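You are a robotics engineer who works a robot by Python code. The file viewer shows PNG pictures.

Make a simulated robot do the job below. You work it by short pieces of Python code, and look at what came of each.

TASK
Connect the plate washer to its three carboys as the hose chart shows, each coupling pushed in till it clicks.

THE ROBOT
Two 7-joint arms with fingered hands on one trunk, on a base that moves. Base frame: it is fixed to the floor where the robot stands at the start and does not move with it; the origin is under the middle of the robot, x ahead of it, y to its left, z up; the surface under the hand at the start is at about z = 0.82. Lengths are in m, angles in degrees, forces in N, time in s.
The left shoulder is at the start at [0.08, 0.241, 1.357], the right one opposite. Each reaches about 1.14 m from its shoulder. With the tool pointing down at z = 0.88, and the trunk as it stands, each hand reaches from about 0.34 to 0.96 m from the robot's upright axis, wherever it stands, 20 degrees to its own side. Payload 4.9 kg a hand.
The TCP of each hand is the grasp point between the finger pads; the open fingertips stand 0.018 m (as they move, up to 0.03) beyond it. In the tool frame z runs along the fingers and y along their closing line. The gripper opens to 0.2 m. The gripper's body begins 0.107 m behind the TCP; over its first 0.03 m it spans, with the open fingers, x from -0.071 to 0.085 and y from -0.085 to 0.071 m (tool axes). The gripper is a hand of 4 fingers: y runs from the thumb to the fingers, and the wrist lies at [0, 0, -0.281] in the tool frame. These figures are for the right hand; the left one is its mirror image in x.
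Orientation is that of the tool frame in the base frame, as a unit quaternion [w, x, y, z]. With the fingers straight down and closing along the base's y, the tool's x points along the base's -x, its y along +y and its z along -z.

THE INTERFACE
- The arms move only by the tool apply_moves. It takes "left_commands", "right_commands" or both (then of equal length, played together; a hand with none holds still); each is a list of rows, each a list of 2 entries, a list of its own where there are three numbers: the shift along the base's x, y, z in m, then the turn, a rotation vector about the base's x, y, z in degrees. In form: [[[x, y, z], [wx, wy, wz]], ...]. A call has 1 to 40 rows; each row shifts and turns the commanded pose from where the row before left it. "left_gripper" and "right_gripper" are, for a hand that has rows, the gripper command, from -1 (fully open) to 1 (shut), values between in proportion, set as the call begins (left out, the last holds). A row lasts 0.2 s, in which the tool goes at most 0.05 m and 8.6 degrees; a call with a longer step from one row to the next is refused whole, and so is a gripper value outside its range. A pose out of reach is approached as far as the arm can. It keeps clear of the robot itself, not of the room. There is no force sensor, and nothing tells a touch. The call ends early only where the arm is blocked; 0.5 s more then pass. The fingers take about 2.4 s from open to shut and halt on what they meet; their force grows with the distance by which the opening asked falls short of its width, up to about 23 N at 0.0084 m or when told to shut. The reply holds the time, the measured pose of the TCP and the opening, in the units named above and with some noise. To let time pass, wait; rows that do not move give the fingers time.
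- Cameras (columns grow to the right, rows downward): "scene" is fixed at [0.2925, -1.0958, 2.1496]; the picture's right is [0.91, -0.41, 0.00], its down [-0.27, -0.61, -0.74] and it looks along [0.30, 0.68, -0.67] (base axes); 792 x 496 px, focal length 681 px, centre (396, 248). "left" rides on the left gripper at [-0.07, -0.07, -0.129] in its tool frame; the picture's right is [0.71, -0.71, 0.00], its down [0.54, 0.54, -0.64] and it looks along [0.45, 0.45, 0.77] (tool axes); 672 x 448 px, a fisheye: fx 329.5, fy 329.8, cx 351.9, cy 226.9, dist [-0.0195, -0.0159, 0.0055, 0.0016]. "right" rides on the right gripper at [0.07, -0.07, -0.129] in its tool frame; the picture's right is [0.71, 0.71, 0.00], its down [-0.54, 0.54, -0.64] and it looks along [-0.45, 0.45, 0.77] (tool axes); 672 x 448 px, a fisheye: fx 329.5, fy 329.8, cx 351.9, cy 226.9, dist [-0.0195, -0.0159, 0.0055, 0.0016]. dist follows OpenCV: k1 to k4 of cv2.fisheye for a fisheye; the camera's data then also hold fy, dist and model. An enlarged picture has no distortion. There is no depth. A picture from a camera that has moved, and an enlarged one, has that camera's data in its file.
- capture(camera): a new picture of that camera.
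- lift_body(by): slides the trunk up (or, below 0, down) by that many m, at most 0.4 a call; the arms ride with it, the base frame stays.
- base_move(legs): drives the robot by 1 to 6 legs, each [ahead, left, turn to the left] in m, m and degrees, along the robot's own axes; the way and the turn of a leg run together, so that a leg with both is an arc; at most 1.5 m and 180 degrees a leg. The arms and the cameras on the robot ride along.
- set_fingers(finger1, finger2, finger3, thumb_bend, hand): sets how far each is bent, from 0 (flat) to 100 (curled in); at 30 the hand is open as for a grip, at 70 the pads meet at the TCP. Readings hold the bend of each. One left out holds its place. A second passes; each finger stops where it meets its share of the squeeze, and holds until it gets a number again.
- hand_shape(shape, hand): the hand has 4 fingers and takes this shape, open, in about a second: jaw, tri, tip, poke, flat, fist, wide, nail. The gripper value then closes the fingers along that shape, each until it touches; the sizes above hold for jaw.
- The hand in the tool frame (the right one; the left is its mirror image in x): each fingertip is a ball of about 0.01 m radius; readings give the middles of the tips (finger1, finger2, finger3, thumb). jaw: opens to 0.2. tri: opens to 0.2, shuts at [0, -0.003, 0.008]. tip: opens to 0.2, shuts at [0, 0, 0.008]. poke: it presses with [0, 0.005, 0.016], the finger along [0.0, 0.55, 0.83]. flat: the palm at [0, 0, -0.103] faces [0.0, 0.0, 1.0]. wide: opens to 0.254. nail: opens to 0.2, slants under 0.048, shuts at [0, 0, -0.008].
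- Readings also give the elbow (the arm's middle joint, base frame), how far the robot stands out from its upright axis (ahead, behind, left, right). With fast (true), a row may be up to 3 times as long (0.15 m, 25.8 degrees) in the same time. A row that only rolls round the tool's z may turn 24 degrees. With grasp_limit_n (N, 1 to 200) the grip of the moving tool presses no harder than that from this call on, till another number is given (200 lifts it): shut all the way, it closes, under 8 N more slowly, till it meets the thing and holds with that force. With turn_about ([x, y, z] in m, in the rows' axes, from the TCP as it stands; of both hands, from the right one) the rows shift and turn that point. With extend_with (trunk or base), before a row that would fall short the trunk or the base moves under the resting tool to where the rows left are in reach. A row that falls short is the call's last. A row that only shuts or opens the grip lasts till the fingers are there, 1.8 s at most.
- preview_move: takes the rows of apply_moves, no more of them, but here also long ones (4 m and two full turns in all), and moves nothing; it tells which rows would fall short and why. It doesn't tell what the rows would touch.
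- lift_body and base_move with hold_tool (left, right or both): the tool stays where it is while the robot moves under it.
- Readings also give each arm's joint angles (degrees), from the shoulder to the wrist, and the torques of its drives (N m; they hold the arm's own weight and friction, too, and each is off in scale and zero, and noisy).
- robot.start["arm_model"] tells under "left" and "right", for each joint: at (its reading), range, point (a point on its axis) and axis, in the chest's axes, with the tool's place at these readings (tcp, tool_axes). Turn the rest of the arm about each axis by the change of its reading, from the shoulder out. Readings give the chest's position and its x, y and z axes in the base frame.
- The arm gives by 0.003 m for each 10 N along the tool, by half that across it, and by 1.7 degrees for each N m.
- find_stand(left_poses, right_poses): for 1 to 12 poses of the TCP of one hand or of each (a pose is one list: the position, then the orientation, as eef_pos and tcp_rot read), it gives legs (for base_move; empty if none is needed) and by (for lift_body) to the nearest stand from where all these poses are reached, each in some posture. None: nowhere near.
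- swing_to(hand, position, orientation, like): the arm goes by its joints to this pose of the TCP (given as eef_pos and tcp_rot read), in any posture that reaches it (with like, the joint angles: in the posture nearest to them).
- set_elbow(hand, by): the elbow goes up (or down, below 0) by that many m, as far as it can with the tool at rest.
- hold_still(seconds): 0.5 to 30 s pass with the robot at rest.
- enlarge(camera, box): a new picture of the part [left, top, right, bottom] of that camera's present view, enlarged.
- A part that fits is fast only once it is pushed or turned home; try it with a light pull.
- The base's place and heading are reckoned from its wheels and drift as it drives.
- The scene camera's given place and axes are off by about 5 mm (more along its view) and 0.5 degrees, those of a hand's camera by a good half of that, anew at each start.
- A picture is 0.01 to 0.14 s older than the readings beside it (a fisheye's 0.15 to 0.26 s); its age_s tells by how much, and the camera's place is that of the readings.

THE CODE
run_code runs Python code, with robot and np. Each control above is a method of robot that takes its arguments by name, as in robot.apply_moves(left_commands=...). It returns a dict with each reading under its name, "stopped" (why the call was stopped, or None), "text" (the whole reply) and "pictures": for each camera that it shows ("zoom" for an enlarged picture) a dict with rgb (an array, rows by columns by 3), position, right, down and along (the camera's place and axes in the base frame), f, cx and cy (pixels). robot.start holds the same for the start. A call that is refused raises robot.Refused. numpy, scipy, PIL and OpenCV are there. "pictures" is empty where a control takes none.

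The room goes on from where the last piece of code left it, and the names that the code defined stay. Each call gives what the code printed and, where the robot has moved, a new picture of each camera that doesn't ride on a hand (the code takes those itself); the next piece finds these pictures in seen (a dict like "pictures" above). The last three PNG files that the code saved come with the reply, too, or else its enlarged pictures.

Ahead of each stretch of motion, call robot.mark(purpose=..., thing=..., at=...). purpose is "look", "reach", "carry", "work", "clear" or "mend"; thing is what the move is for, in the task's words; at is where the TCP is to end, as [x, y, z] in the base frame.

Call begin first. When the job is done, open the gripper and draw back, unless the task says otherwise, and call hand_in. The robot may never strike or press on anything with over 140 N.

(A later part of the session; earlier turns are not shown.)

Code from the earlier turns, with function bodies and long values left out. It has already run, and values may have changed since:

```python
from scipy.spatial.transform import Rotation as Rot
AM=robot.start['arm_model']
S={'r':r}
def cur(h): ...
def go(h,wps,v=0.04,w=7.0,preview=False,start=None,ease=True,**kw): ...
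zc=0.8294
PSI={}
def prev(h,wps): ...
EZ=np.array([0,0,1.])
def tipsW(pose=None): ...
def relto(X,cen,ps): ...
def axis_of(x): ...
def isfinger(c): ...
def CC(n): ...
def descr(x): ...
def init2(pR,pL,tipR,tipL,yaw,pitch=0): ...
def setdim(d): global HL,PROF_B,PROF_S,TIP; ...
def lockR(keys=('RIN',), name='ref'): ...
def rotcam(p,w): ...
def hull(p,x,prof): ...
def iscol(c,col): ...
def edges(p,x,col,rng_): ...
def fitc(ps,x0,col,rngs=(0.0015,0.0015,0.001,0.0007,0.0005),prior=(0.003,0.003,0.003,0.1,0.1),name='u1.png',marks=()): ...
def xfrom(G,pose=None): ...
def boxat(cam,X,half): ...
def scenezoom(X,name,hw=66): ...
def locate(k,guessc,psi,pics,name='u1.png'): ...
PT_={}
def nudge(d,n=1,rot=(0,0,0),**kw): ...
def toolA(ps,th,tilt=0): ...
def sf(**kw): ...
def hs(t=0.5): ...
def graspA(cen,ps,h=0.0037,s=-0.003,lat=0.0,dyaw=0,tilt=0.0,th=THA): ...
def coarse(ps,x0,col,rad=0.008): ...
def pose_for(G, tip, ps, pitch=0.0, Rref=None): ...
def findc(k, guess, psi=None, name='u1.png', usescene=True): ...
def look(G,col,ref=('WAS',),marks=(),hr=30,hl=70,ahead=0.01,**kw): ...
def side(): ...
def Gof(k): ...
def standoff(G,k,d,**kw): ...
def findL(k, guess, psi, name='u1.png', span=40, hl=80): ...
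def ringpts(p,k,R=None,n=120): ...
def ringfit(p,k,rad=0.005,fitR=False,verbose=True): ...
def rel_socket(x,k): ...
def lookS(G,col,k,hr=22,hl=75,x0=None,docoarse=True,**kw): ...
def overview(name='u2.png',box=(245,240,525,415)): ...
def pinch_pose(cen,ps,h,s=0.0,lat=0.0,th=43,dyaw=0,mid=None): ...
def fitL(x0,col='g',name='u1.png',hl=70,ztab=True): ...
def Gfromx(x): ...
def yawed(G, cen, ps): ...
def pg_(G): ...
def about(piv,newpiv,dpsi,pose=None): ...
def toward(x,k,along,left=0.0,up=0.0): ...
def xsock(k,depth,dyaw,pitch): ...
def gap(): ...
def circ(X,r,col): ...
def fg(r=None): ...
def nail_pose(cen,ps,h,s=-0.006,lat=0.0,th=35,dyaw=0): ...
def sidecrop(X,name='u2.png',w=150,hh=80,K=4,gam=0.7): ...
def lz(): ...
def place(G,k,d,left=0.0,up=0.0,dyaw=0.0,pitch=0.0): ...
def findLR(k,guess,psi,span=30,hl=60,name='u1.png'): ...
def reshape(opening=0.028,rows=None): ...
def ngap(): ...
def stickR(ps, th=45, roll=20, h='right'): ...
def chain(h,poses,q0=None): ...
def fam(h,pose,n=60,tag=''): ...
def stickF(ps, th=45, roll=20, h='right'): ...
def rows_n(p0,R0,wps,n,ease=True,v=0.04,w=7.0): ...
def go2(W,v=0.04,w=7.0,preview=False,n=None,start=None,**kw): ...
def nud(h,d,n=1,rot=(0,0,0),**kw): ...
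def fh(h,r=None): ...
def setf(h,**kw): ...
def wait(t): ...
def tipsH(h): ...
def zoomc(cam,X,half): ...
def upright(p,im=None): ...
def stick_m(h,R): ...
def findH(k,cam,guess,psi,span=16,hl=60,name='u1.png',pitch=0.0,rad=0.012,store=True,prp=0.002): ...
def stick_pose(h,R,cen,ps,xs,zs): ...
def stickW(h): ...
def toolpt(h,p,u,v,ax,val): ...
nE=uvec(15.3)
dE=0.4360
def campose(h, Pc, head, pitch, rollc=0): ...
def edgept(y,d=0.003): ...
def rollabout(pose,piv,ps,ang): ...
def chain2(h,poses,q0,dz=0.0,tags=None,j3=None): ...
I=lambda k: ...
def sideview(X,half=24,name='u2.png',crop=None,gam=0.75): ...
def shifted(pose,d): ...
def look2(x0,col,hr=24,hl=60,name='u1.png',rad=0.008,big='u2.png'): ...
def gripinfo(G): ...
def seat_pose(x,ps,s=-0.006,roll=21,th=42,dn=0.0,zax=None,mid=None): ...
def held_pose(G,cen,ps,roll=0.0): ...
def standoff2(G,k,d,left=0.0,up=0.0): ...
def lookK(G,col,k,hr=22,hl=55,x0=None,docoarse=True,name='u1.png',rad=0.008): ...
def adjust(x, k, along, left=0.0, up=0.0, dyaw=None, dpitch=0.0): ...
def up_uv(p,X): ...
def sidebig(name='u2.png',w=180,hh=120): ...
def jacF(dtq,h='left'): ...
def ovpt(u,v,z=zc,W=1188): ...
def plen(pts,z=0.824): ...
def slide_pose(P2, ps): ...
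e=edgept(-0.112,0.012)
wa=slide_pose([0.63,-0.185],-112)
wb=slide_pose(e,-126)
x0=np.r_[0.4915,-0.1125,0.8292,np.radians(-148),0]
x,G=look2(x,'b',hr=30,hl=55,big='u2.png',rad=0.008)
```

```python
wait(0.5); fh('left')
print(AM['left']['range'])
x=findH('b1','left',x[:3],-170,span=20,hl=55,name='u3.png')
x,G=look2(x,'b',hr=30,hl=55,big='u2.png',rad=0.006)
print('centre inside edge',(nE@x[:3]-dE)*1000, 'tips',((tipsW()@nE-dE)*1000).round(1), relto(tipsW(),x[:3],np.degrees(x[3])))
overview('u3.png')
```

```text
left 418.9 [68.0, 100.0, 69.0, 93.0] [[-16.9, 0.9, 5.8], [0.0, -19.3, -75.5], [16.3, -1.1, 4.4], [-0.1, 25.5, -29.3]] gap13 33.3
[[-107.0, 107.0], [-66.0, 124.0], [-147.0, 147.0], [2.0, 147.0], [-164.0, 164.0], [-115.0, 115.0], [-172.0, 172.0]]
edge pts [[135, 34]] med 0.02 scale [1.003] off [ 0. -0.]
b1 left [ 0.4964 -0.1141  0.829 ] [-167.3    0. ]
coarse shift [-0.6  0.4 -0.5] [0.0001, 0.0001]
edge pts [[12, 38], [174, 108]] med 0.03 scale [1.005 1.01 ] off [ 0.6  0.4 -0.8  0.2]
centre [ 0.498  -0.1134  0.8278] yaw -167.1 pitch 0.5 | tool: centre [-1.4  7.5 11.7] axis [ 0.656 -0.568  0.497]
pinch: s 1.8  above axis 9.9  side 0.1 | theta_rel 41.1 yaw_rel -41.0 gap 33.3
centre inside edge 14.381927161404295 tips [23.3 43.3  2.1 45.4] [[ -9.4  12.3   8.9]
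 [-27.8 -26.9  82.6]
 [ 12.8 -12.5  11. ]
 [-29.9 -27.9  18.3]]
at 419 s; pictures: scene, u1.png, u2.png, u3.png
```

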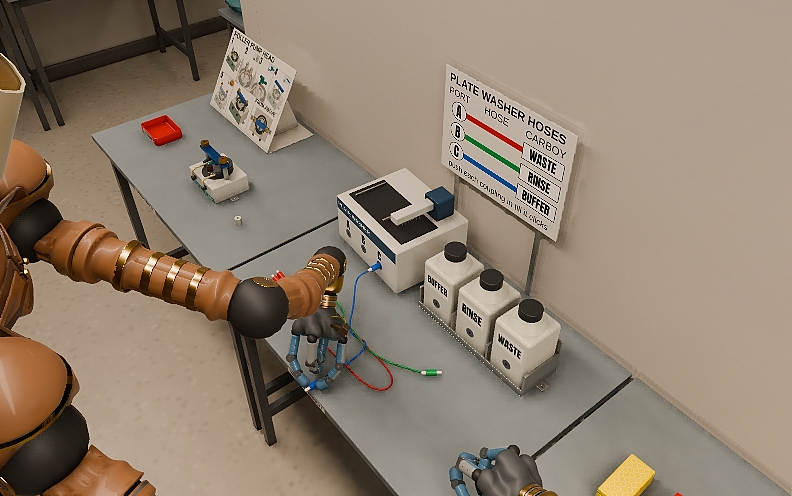

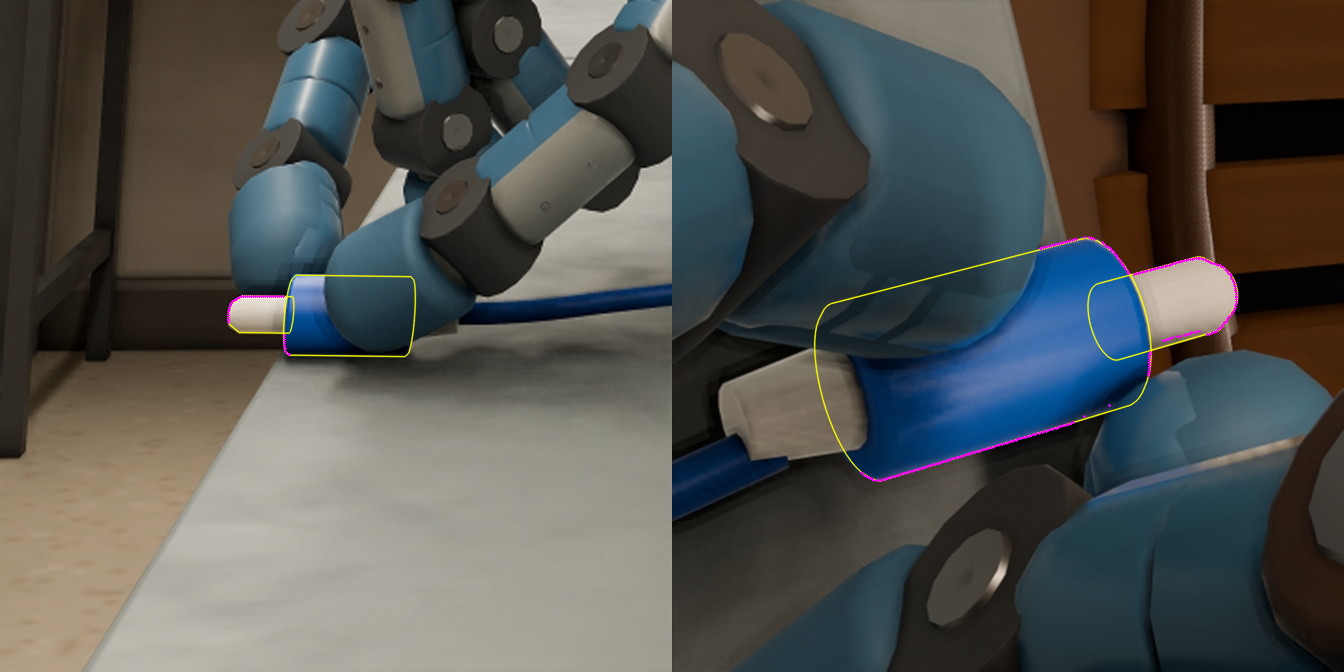

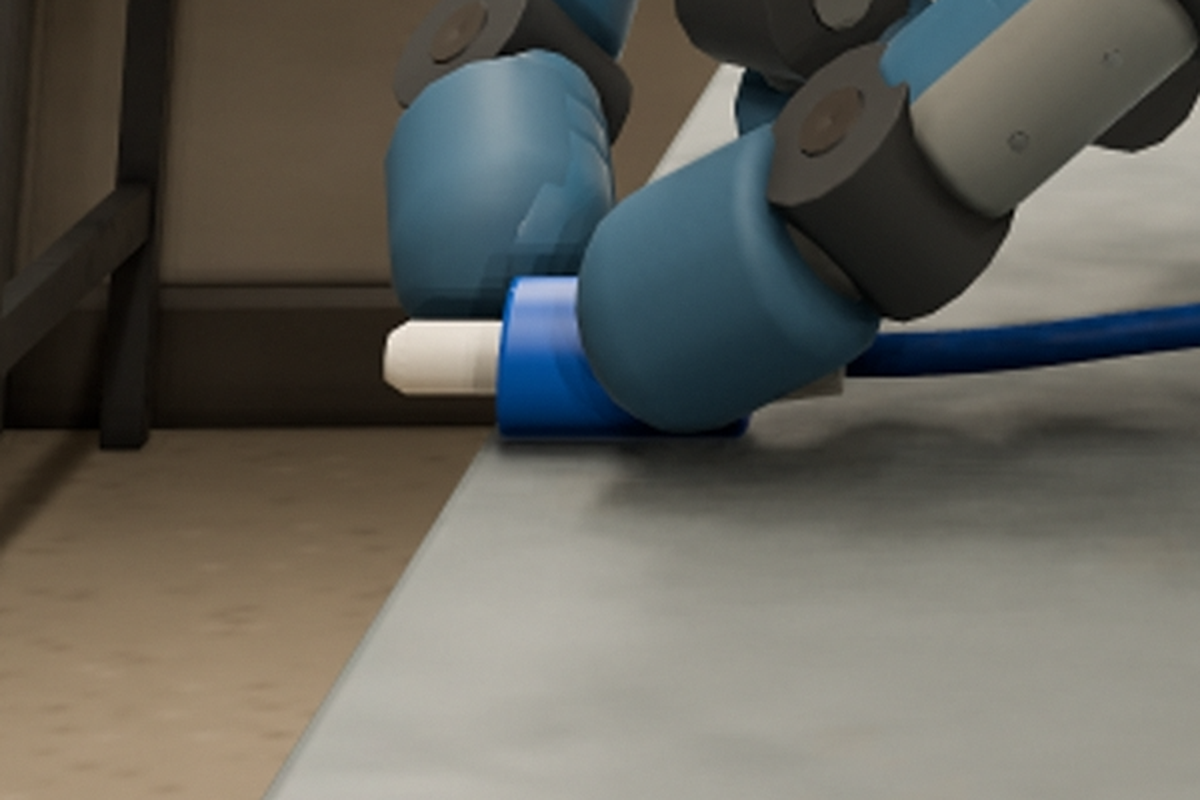

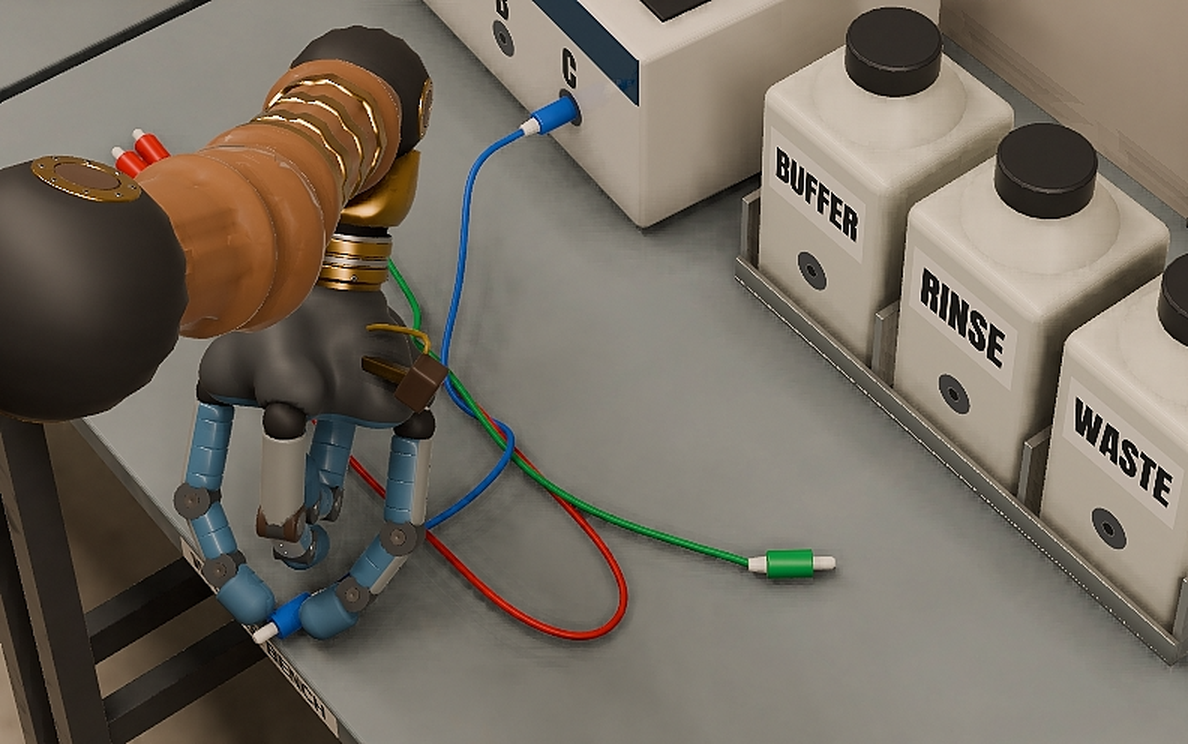

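```python
setf('left',finger1=64,finger3=64)
x=findH('b1','left',x[:3],-170,span=20,hl=55,name='u3.png')
c=PT_['b1']; ps=PSI['b1']
gp=pinch_pose(c,ps,0.0045,s=-0.005,th=40,dyaw=8)
prev('left',[gp])
print('centre inside edge',(nE@x[:3]-dE)*1000, 'tips',((tipsW()@nE-dE)*1000).round(1), relto(tipsW(),x[:3],np.degrees(x[3])))
```

```text
left 420.2 [65.0, 100.0, 65.0, 93.0] [[-23.4, 0.0, 7.1], [0.0, -18.2, -76.7], [22.8, 0.3, 6.6], [0.4, 26.7, -28.9]] gap13 46.2
edge pts [[214, 25]] med 0.03 scale [1.012] off [0. 0.]
b1 left [ 0.4966 -0.1122  0.829 ] [-171.6    0. ]
every row is in reach
left fingertips at the last pose, as now bent (base frame): [[0.507, -0.134, 0.833], [0.538, -0.099, 0.908], [0.494, -0.088, 0.834], [0.542, -0.098, 0.843]]
centre inside edge 13.348981427299012 tips [25.9 44.4 -2.4 45.4] [[-14.9  18.6   6.8]
 [-27.8 -28.7  81. ]
 [ 17.6 -14.2   6.6]
 [-28.7 -29.5  15.4]]
at 420 s; pictures: scene, u3.png
```

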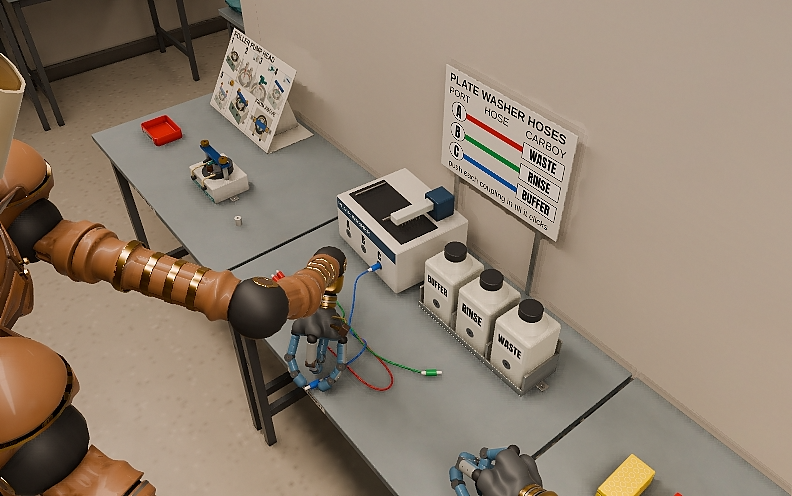

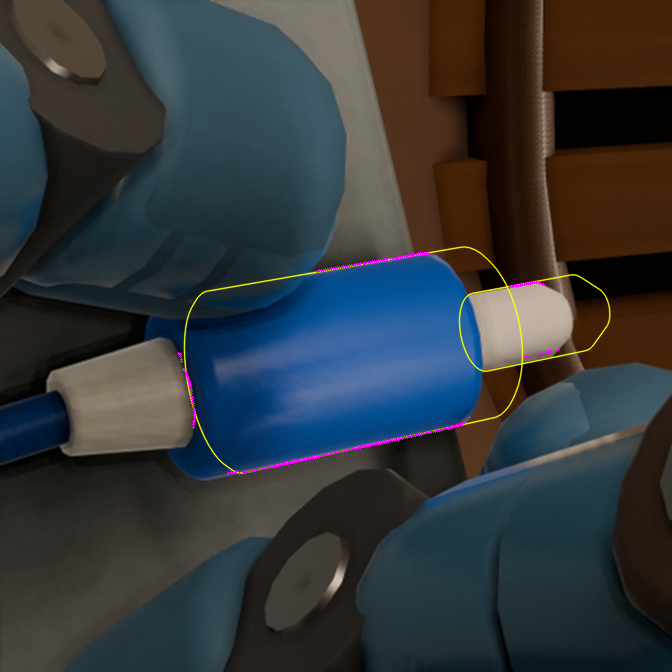

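```python
x0=x.copy(); x0[:3]-=0.0035*axis_of(x)
x=fitc([S['zleft']],x0,'b',prior=(0.003,0.003,0.0001,0.1,0.002),name='u3.png'); print(x[:3],np.degrees(x[3]))
c=np.r_[x[:2],zc]; ps=np.degrees(x[3])
gp=pinch_pose(c,ps,0.0042,s=-0.005,th=40,dyaw=6)
robot.mark(purpose='reach',thing='free blue coupling',at=gp[0].tolist())
go('left',[gp],v=0.01,w=6)
x,G=look2(x,'b',hr=30,hl=55,big=None,rad=0.006)
print('centre inside edge',(nE@x[:3]-dE)*1000, 'tips',((tipsW()@nE-dE)*1000).round(1), relto(tipsW(),x[:3],np.degrees(x[3])), S['r']['left_joint angles'])
```

```text
edge pts [[269, 88]] med 0.03 scale [1.009] off [-0.  0.]
[ 0.5004 -0.1116  0.829 ] -171.68408585216042
coarse shift [-1.4 -0.3 -1.1] [0.0006, 0.0006]
edge pts [[10, 37], [358, 141]] med 0.03 scale [1.    1.004] off [ 0.9  0.4 -0.7  0.9]
centre [ 0.4996 -0.1121  0.8282] yaw -171.7 pitch 0.3 | tool: centre [-1.8 -0.5 15.1] axis [ 0.105 -0.765  0.635]
pinch: s -4.9  above axis 5.1  side -1.7 | theta_rel 39.7 yaw_rel -6.0 gap 50.8
centre inside edge 16.2872191868475 tips [21.1 63.4 21.8 66.6] [[ -7.7  23.6   4.9]
 [-46.7  -6.7  81. ]
 [ -2.2 -26.9   5.3]
 [-49.8  -7.3  17.2]] [-47.9, 76.1, 112.5, 79.8, -93.8, -103.1, -21.4]
at 422 s; pictures: scene, u3.png, u1.png
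```

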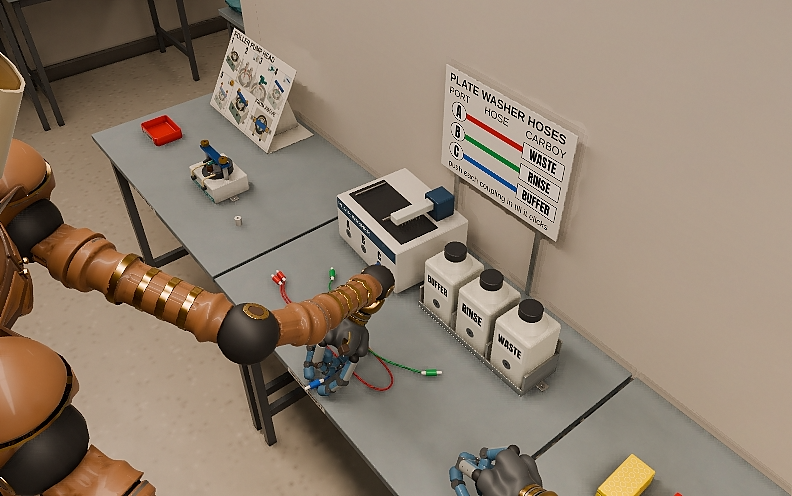

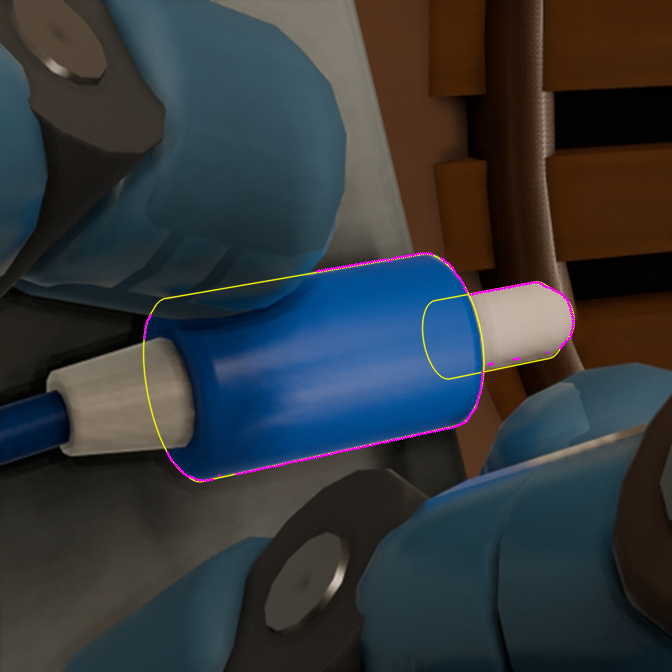

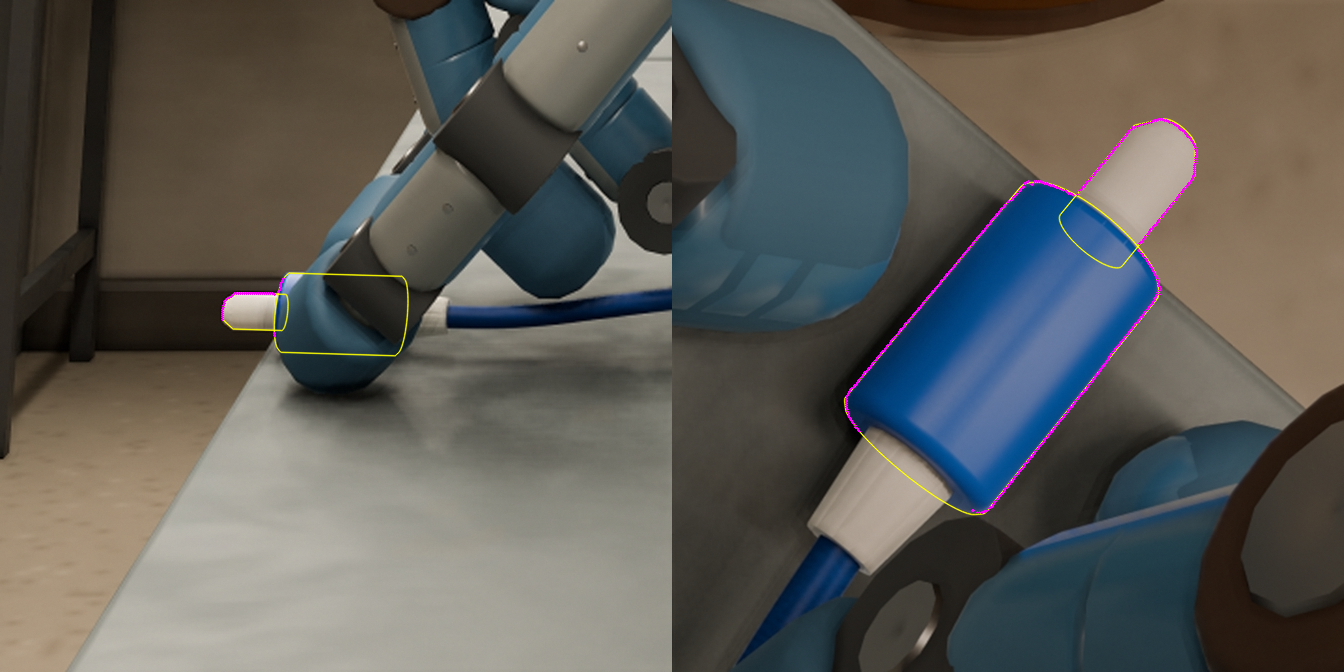

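```python
setf('left',finger1=68,finger3=68)
c=np.r_[x[:2],zc]; ps=np.degrees(x[3])
gp=pinch_pose(c,ps,0.0035,s=-0.007,th=40,dyaw=6)
go('left',[gp],v=0.005,w=6)
print(relto(tipsW(),x[:3],ps))
setf('left',finger1=78,finger3=78)
x,G=look2(x,'b',hr=30,hl=55,big=None,rad=0.006)
print('centre inside edge',(nE@x[:3]-dE)*1000, 'tips',((tipsW()@nE-dE)*1000).round(1), relto(tipsW(),x[:3],np.degrees(x[3])))
```

```text
left 423.8 [66.0, 100.0, 66.0, 94.0] [[-19.9, 0.0, 9.1], [-0.3, -16.5, -77.2], [18.8, -0.5, 8.2], [0.2, 27.0, -30.4]] gap13 38.7
[[ -8.1  16.6   4. ]
 [-48.4  -3.7  80.8]
 [ -4.8 -15.4   4. ]
 [-52.1  -4.2  16.6]]
left 426.2 [67.0, 100.0, 67.0, 93.0] [[-15.8, 0.0, 8.9], [0.7, -19.1, -77.8], [16.4, 0.1, 8.8], [0.2, 27.0, -30.4]] gap13 32.2
coarse shift [-0.3 -0.5 -0.6] [0.0016, 0.0016]
edge pts [[21, 38], [167, 142]] med 0.03 scale [0.998 1.006] off [ 0.8  0.3 -0.6  0.7]
centre [ 0.5008 -0.1128  0.828 ] yaw -169.4 pitch 0.6 | tool: centre [ 0.8 -1.5 15.5] axis [ 0.066 -0.769  0.636]
pinch: s -5.4  above axis 4.1  side 0.1 | theta_rel 39.6 yaw_rel -3.8 gap 32.2
centre inside edge 17.315909778207573 tips [22.4 64.  23.1 68.7] [[ -6.5  16.2   4.1]
 [-46.6  -3.1  82.6]
 [ -4.5 -16.    4.1]
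 [-51.3  -2.8  16.7]]
at 426 s; pictures: scene, u1.png
```

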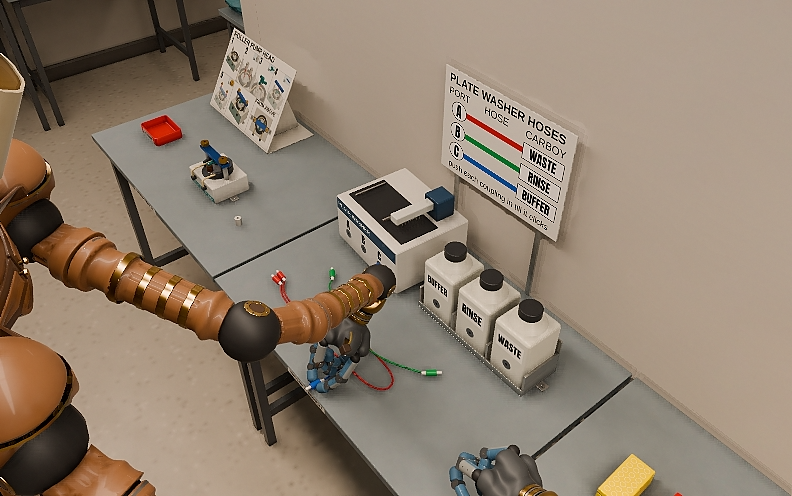

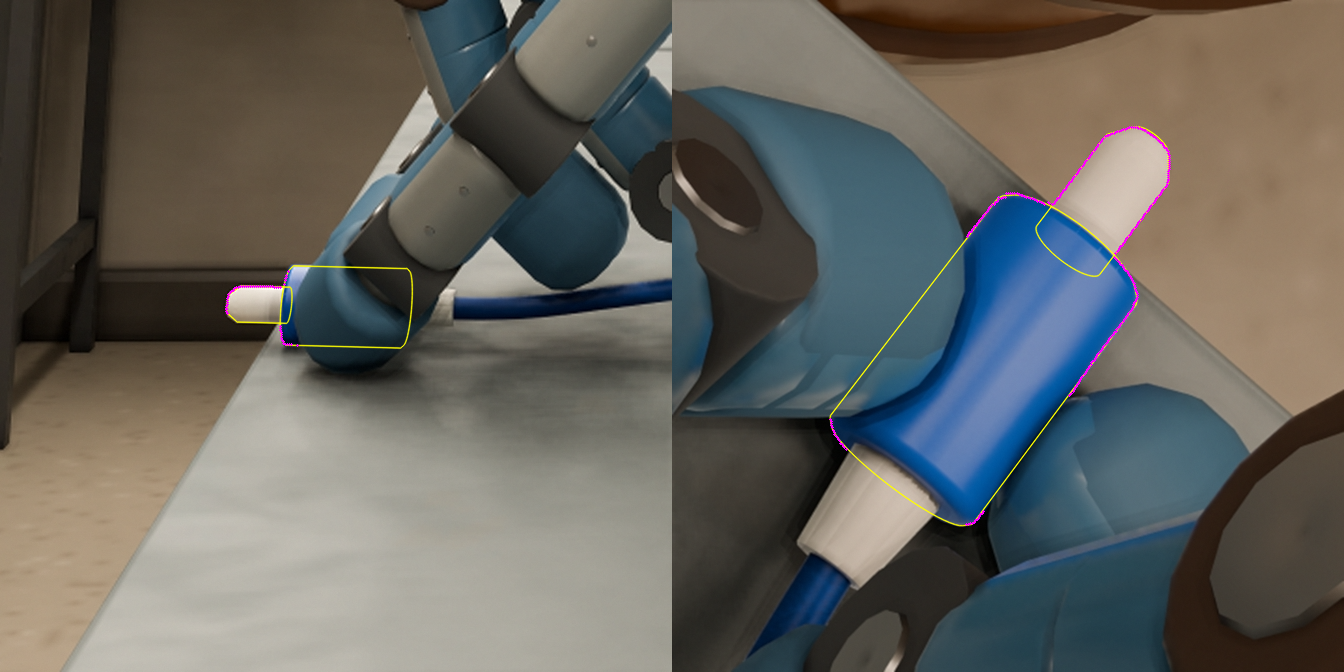

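```python
wait(0.5); fh('left')
x,G=look2(x,'b',hr=30,hl=55,big=None,rad=0.006)
print('centre inside edge',(nE@x[:3]-dE)*1000, 'tips',((tipsW()@nE-dE)*1000).round(1), relto(tipsW(),x[:3],np.degrees(x[3])))
print(cur('left')[0]-gp[0])
```

```text
left 426.7 [67.0, 100.0, 67.0, 94.0] [[-15.8, 0.0, 8.9], [-0.6, -17.2, -78.5], [16.4, 0.1, 8.8], [0.2, 27.0, -30.4]] gap13 32.2
coarse shift [-1.4  0.6 -0.5] [0.0015, 0.0015]
edge pts [[21, 38], [167, 142]] med 0.03 scale [0.999 1.007] off [ 0.8  0.3 -0.5  0.7]
centre [ 0.5008 -0.1124  0.8278] yaw -169.3 pitch 0.7 | tool: centre [ 1.2 -1.3 15.9] axis [ 0.064 -0.77   0.635]
pinch: s -5.6  above axis 4.5  side 0.5 | theta_rel 39.5 yaw_rel -3.7 gap 32.2
centre inside edge 17.411554410137033 tips [22.6 66.1 23.3 68.9] [[ -6.6  16.6   4.5]
 [-48.8  -1.5  82.3]
 [ -4.7 -15.6   4.5]
 [-51.4  -2.4  17.1]]
[ 0.0001 -0.0016 -0.0003]
at 427 s; pictures: scene, u1.png
```

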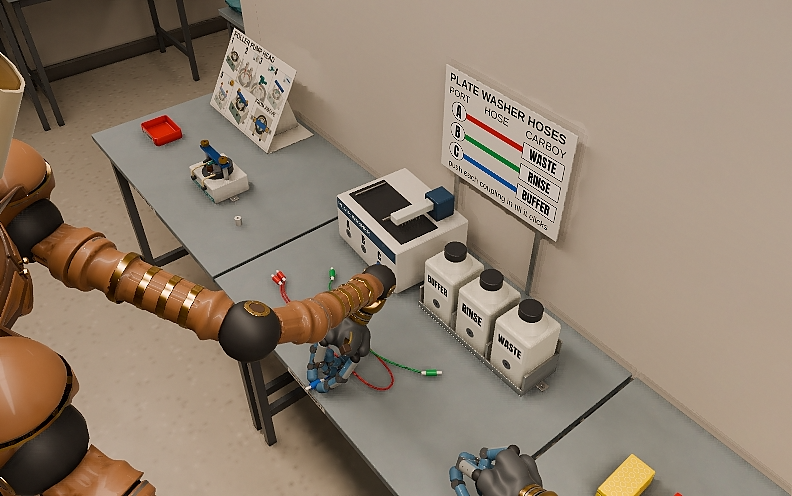

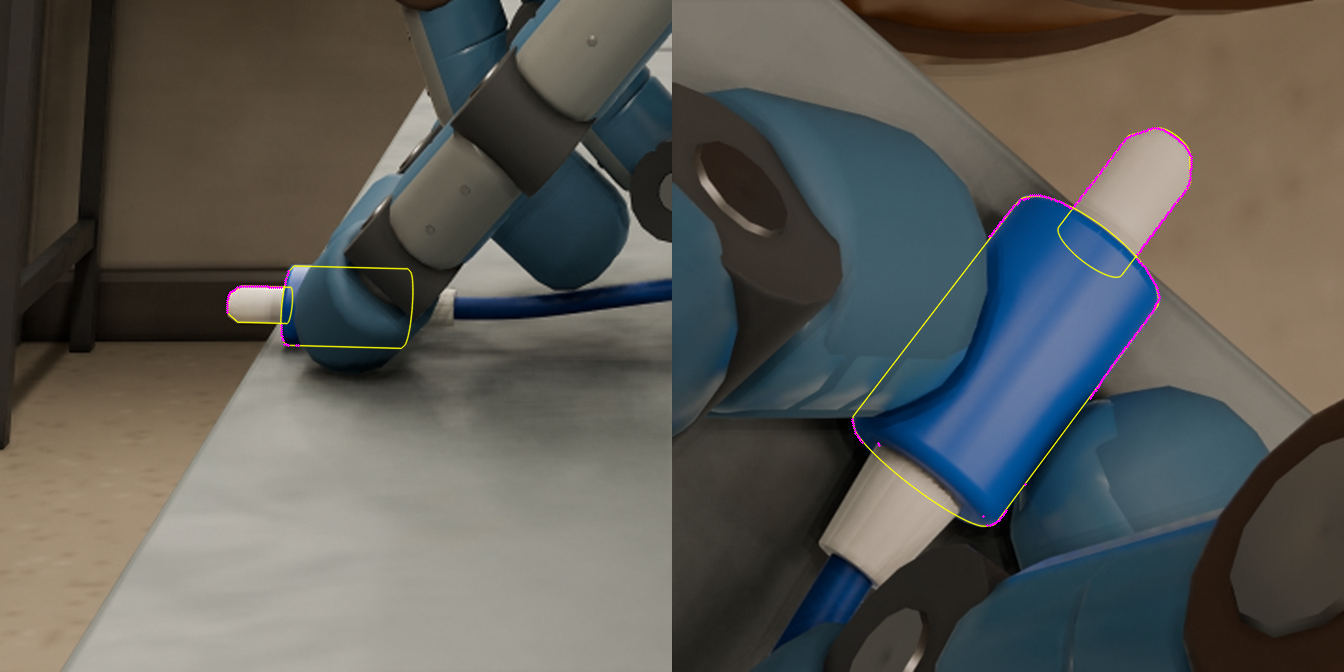

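```python
robot.mark(purpose='carry',thing='free blue coupling',at=(cur('left')[0]+0.008*EZ).tolist())
nud('left',[0,0,0.008],3,grasp_limit_n=8)
fh('left')
x,G=look2(xfrom(G),'b',hr=30,hl=55,big='u2.png',rad=0.008)
print('centre inside edge',(nE@x[:3]-dE)*1000, relto(tipsW(),x[:3],np.degrees(x[3])))
```

```text
left 427.8 [67.0, 100.0, 67.0, 94.0] [[-15.5, 0.9, 9.3], [-0.4, -17.4, -78.2], [15.8, 0.8, 9.4], [0.2, 27.0, -30.4]] gap13 31.3
coarse shift [-1.8 -0.2 -1.4] [0.0019, 0.0019]
edge pts [[20, 38], [172, 139]] med 0.03 scale [0.998 1.005] off [ 1.   0.4 -0.7  1. ]
centre [ 0.5001 -0.1107  0.8332] yaw -168.7 pitch -0.1 | tool: centre [ 1.1 -0.9 17.2] axis [ 0.054 -0.763  0.644]
pinch: s -6.5  above axis 4.9  side 0.6 | theta_rel 40.2 yaw_rel -3.1 gap 31.3
centre inside edge 17.150660344734227 [[ -7.4  16.3   5. ]
 [-48.8  -1.3  83.7]
 [ -5.6 -15.    4.9]
 [-52.   -1.9  18.5]]
at 428 s; pictures: scene, u1.png, u2.png
```

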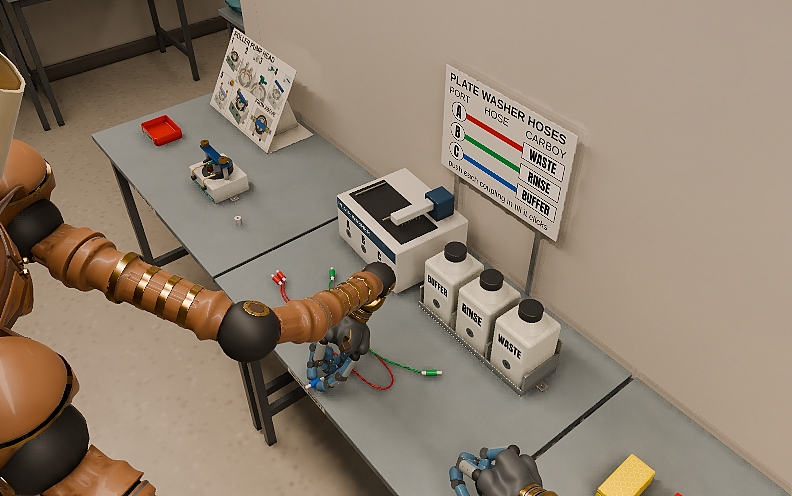

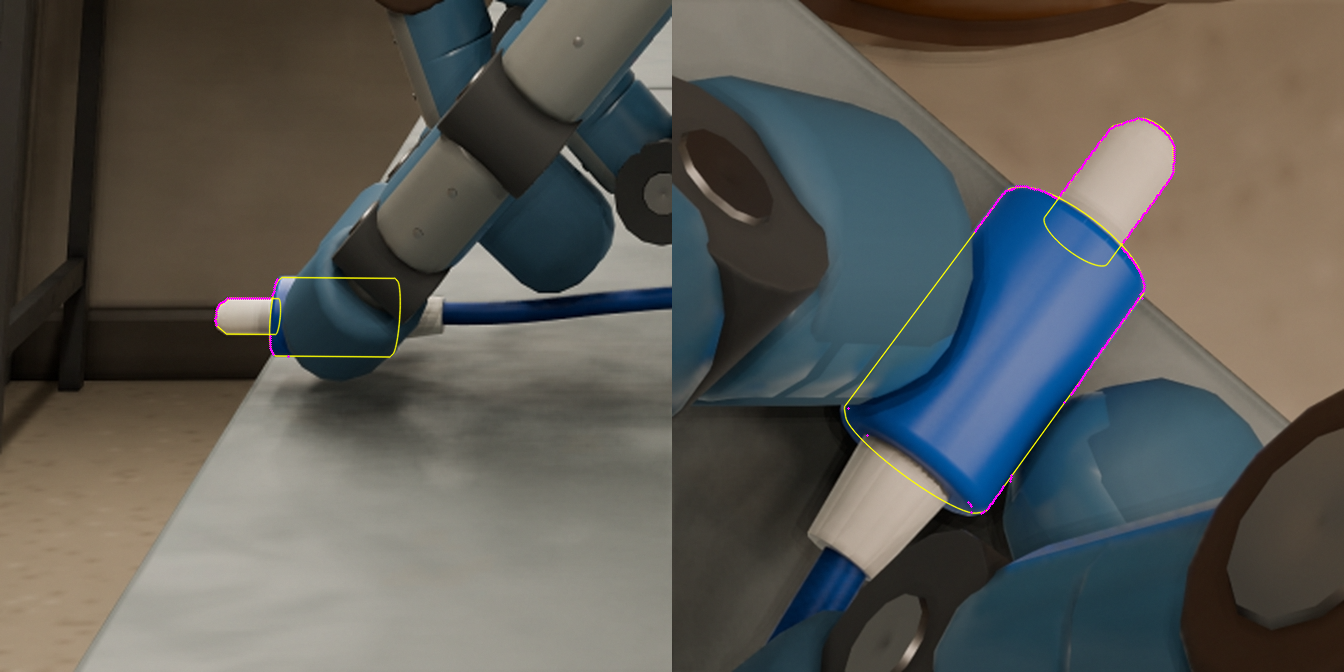

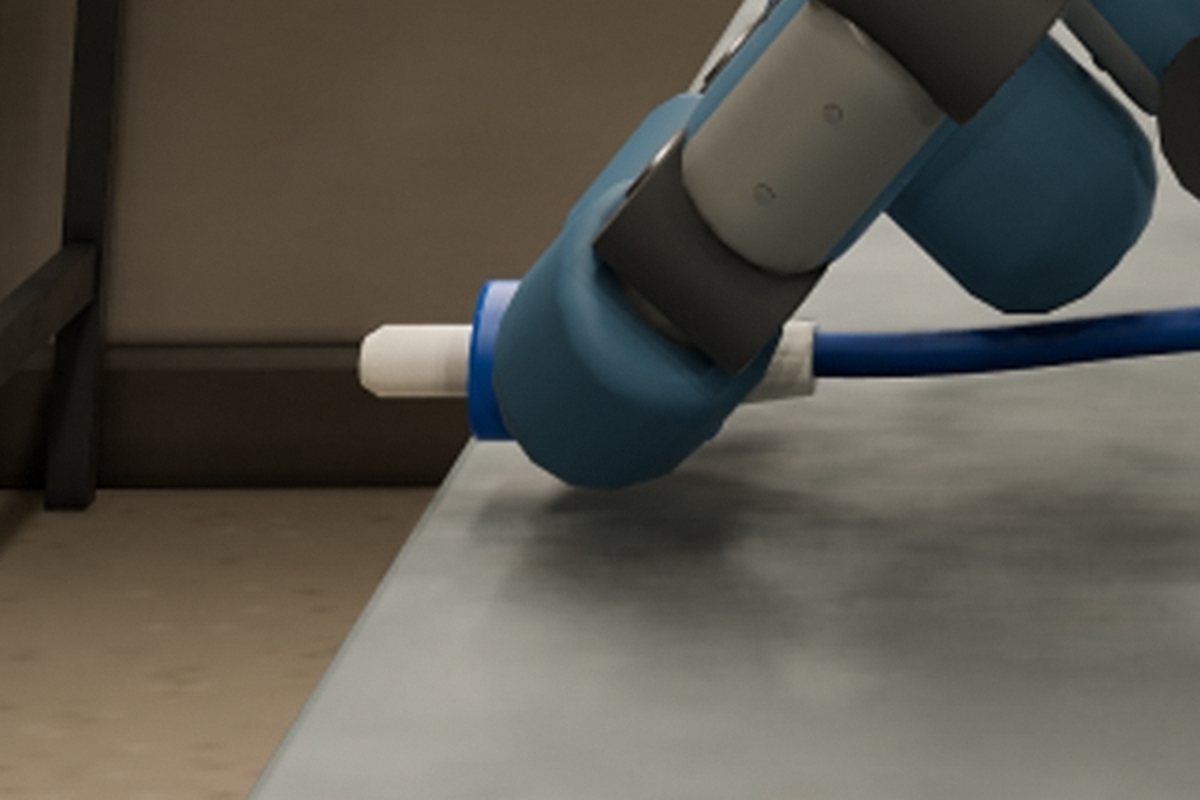

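```python
wait(1.5); fh('left')
x,G=look2(xfrom(G),'b',hr=30,hl=55,big=None,rad=0.004)
```

```text
left 429.4 [67.0, 100.0, 67.0, 94.0] [[-15.5, 0.9, 9.3], [-0.4, -17.4, -78.2], [15.8, 0.8, 9.4], [0.2, 27.0, -30.4]] gap13 31.3
coarse shift [-1.1 -0.6  0.4] [0.0016, 0.0016]
edge pts [[24, 37], [174, 139]] med 0.02 scale [0.999 1.003] off [ 0.9  0.4 -0.6  0.8]
centre [ 0.5006 -0.111   0.8337] yaw -168.8 pitch -0.1 | tool: centre [ 0.6 -1.  16.8] axis [ 0.056 -0.764  0.643]
pinch: s -6.3  above axis 4.5  side 0.1 | theta_rel 40.1 yaw_rel -3.2 gap 31.3
at 429 s; pictures: scene, u1.png
```

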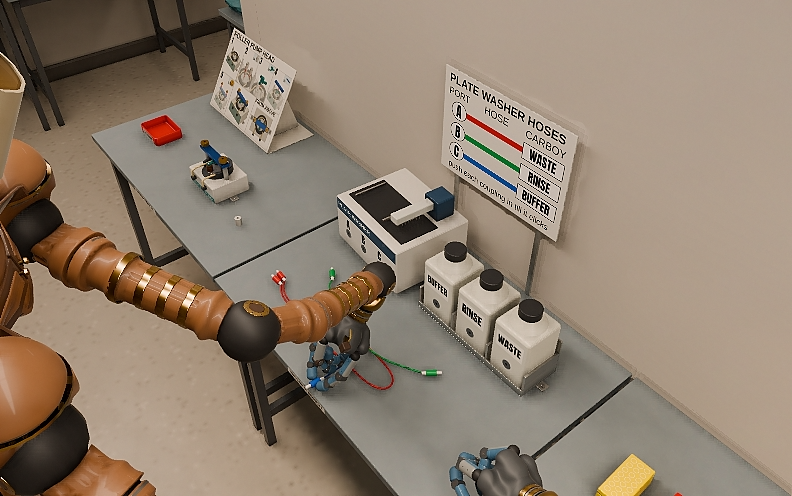

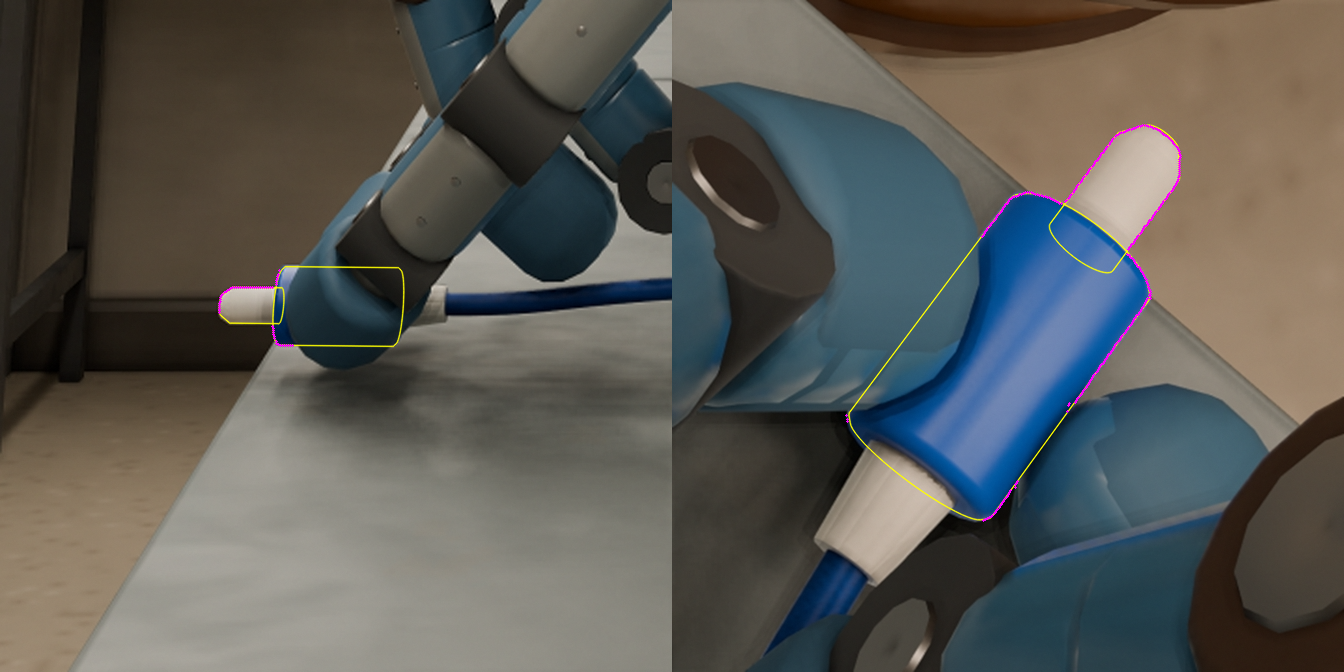

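```python
nud('left',[0.003,-0.002,0.003],2,grasp_limit_n=12)
setf('left',finger1=78,finger3=78)
x,G=look2(xfrom(G),'b',hr=30,hl=55,big=None,rad=0.006)
```

```text
left 431.1 [68.0, 100.0, 68.0, 94.0] [[-15.3, -0.2, 8.9], [-0.2, -18.6, -76.9], [15.0, -0.7, 9.5], [0.2, 27.0, -30.4]] gap13 30.3
coarse shift [-0.1 -0.3  0.4] [0.0015, 0.0015]
edge pts [[26, 39], [184, 140]] med 0.03 scale [0.997 0.992] off [ 0.8  0.4 -0.6  0.7]
centre [ 0.5041 -0.1147  0.8377] yaw -167.2 pitch 1.2 | tool: centre [ 0.3 -0.3 16.3] axis [ 0.028 -0.779  0.626]
pinch: s -4.4  above axis 5.6  side 0.3 | theta_rel 38.8 yaw_rel -1.6 gap 30.3
at 431 s; pictures: scene, u1.png
```

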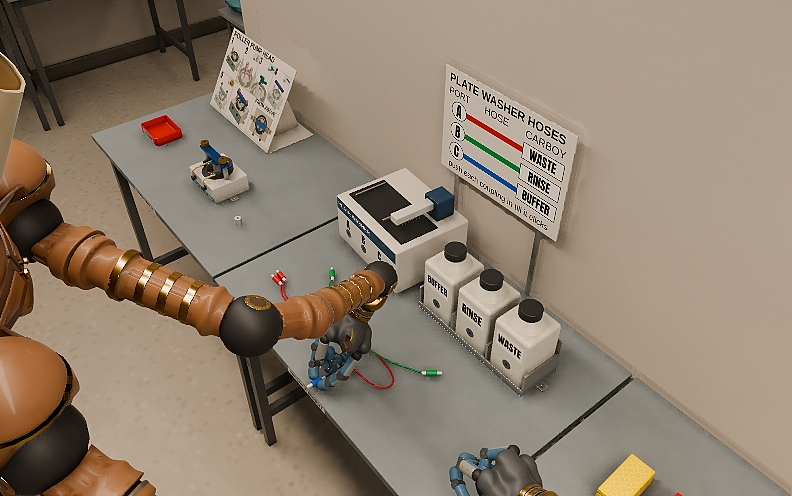

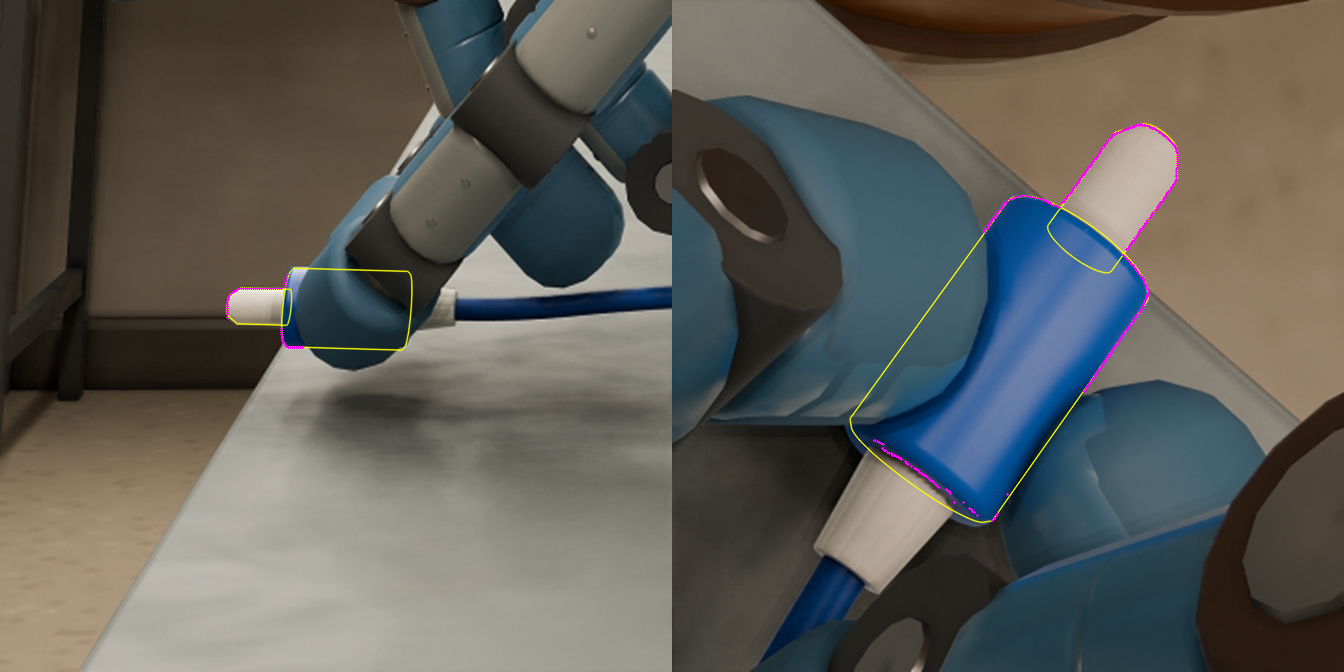

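```python
wa=held_pose(G,[0.555,-0.145,0.848],-122); wb=held_pose(G,[0.64,-0.145,0.858],-65)
robot.mark(purpose='carry',thing='blue coupling to BUFFER',at=standoff2(G,'BUF',-0.014)[0].tolist())
go('left',[wa,wb],v=0.02,w=6)
fh('left')
x,G=look2(xfrom(G),'b',hr=30,hl=55,big=None,rad=0.008)
overview('u2.png')
```

```text
left 435.5 [68.0, 100.0, 68.0, 93.0] [[-15.3, -0.2, 8.9], [0.3, -18.5, -78.3], [14.9, 0.8, 9.1], [0.2, 27.0, -30.4]] gap13 30.2
coarse shift [-1.7 -0.2  2.1] [0.0008, 0.0008]
edge pts [[60, 20], [150, 88]] med 0.03 scale [1.006 0.995] off [ 0.8  0.2 -0.5 -0.8]
centre [ 0.6389 -0.1424  0.858 ] yaw -69.8 pitch -0.6 | tool: centre [ 0.4  0.2 13.8] axis [ 0.109 -0.767  0.632]
pinch: s -3.2  above axis 3.7  side 0.2 | theta_rel 39.5 yaw_rel -6.3 gap 30.2
at 435 s; pictures: scene, u1.png, u2.png
```

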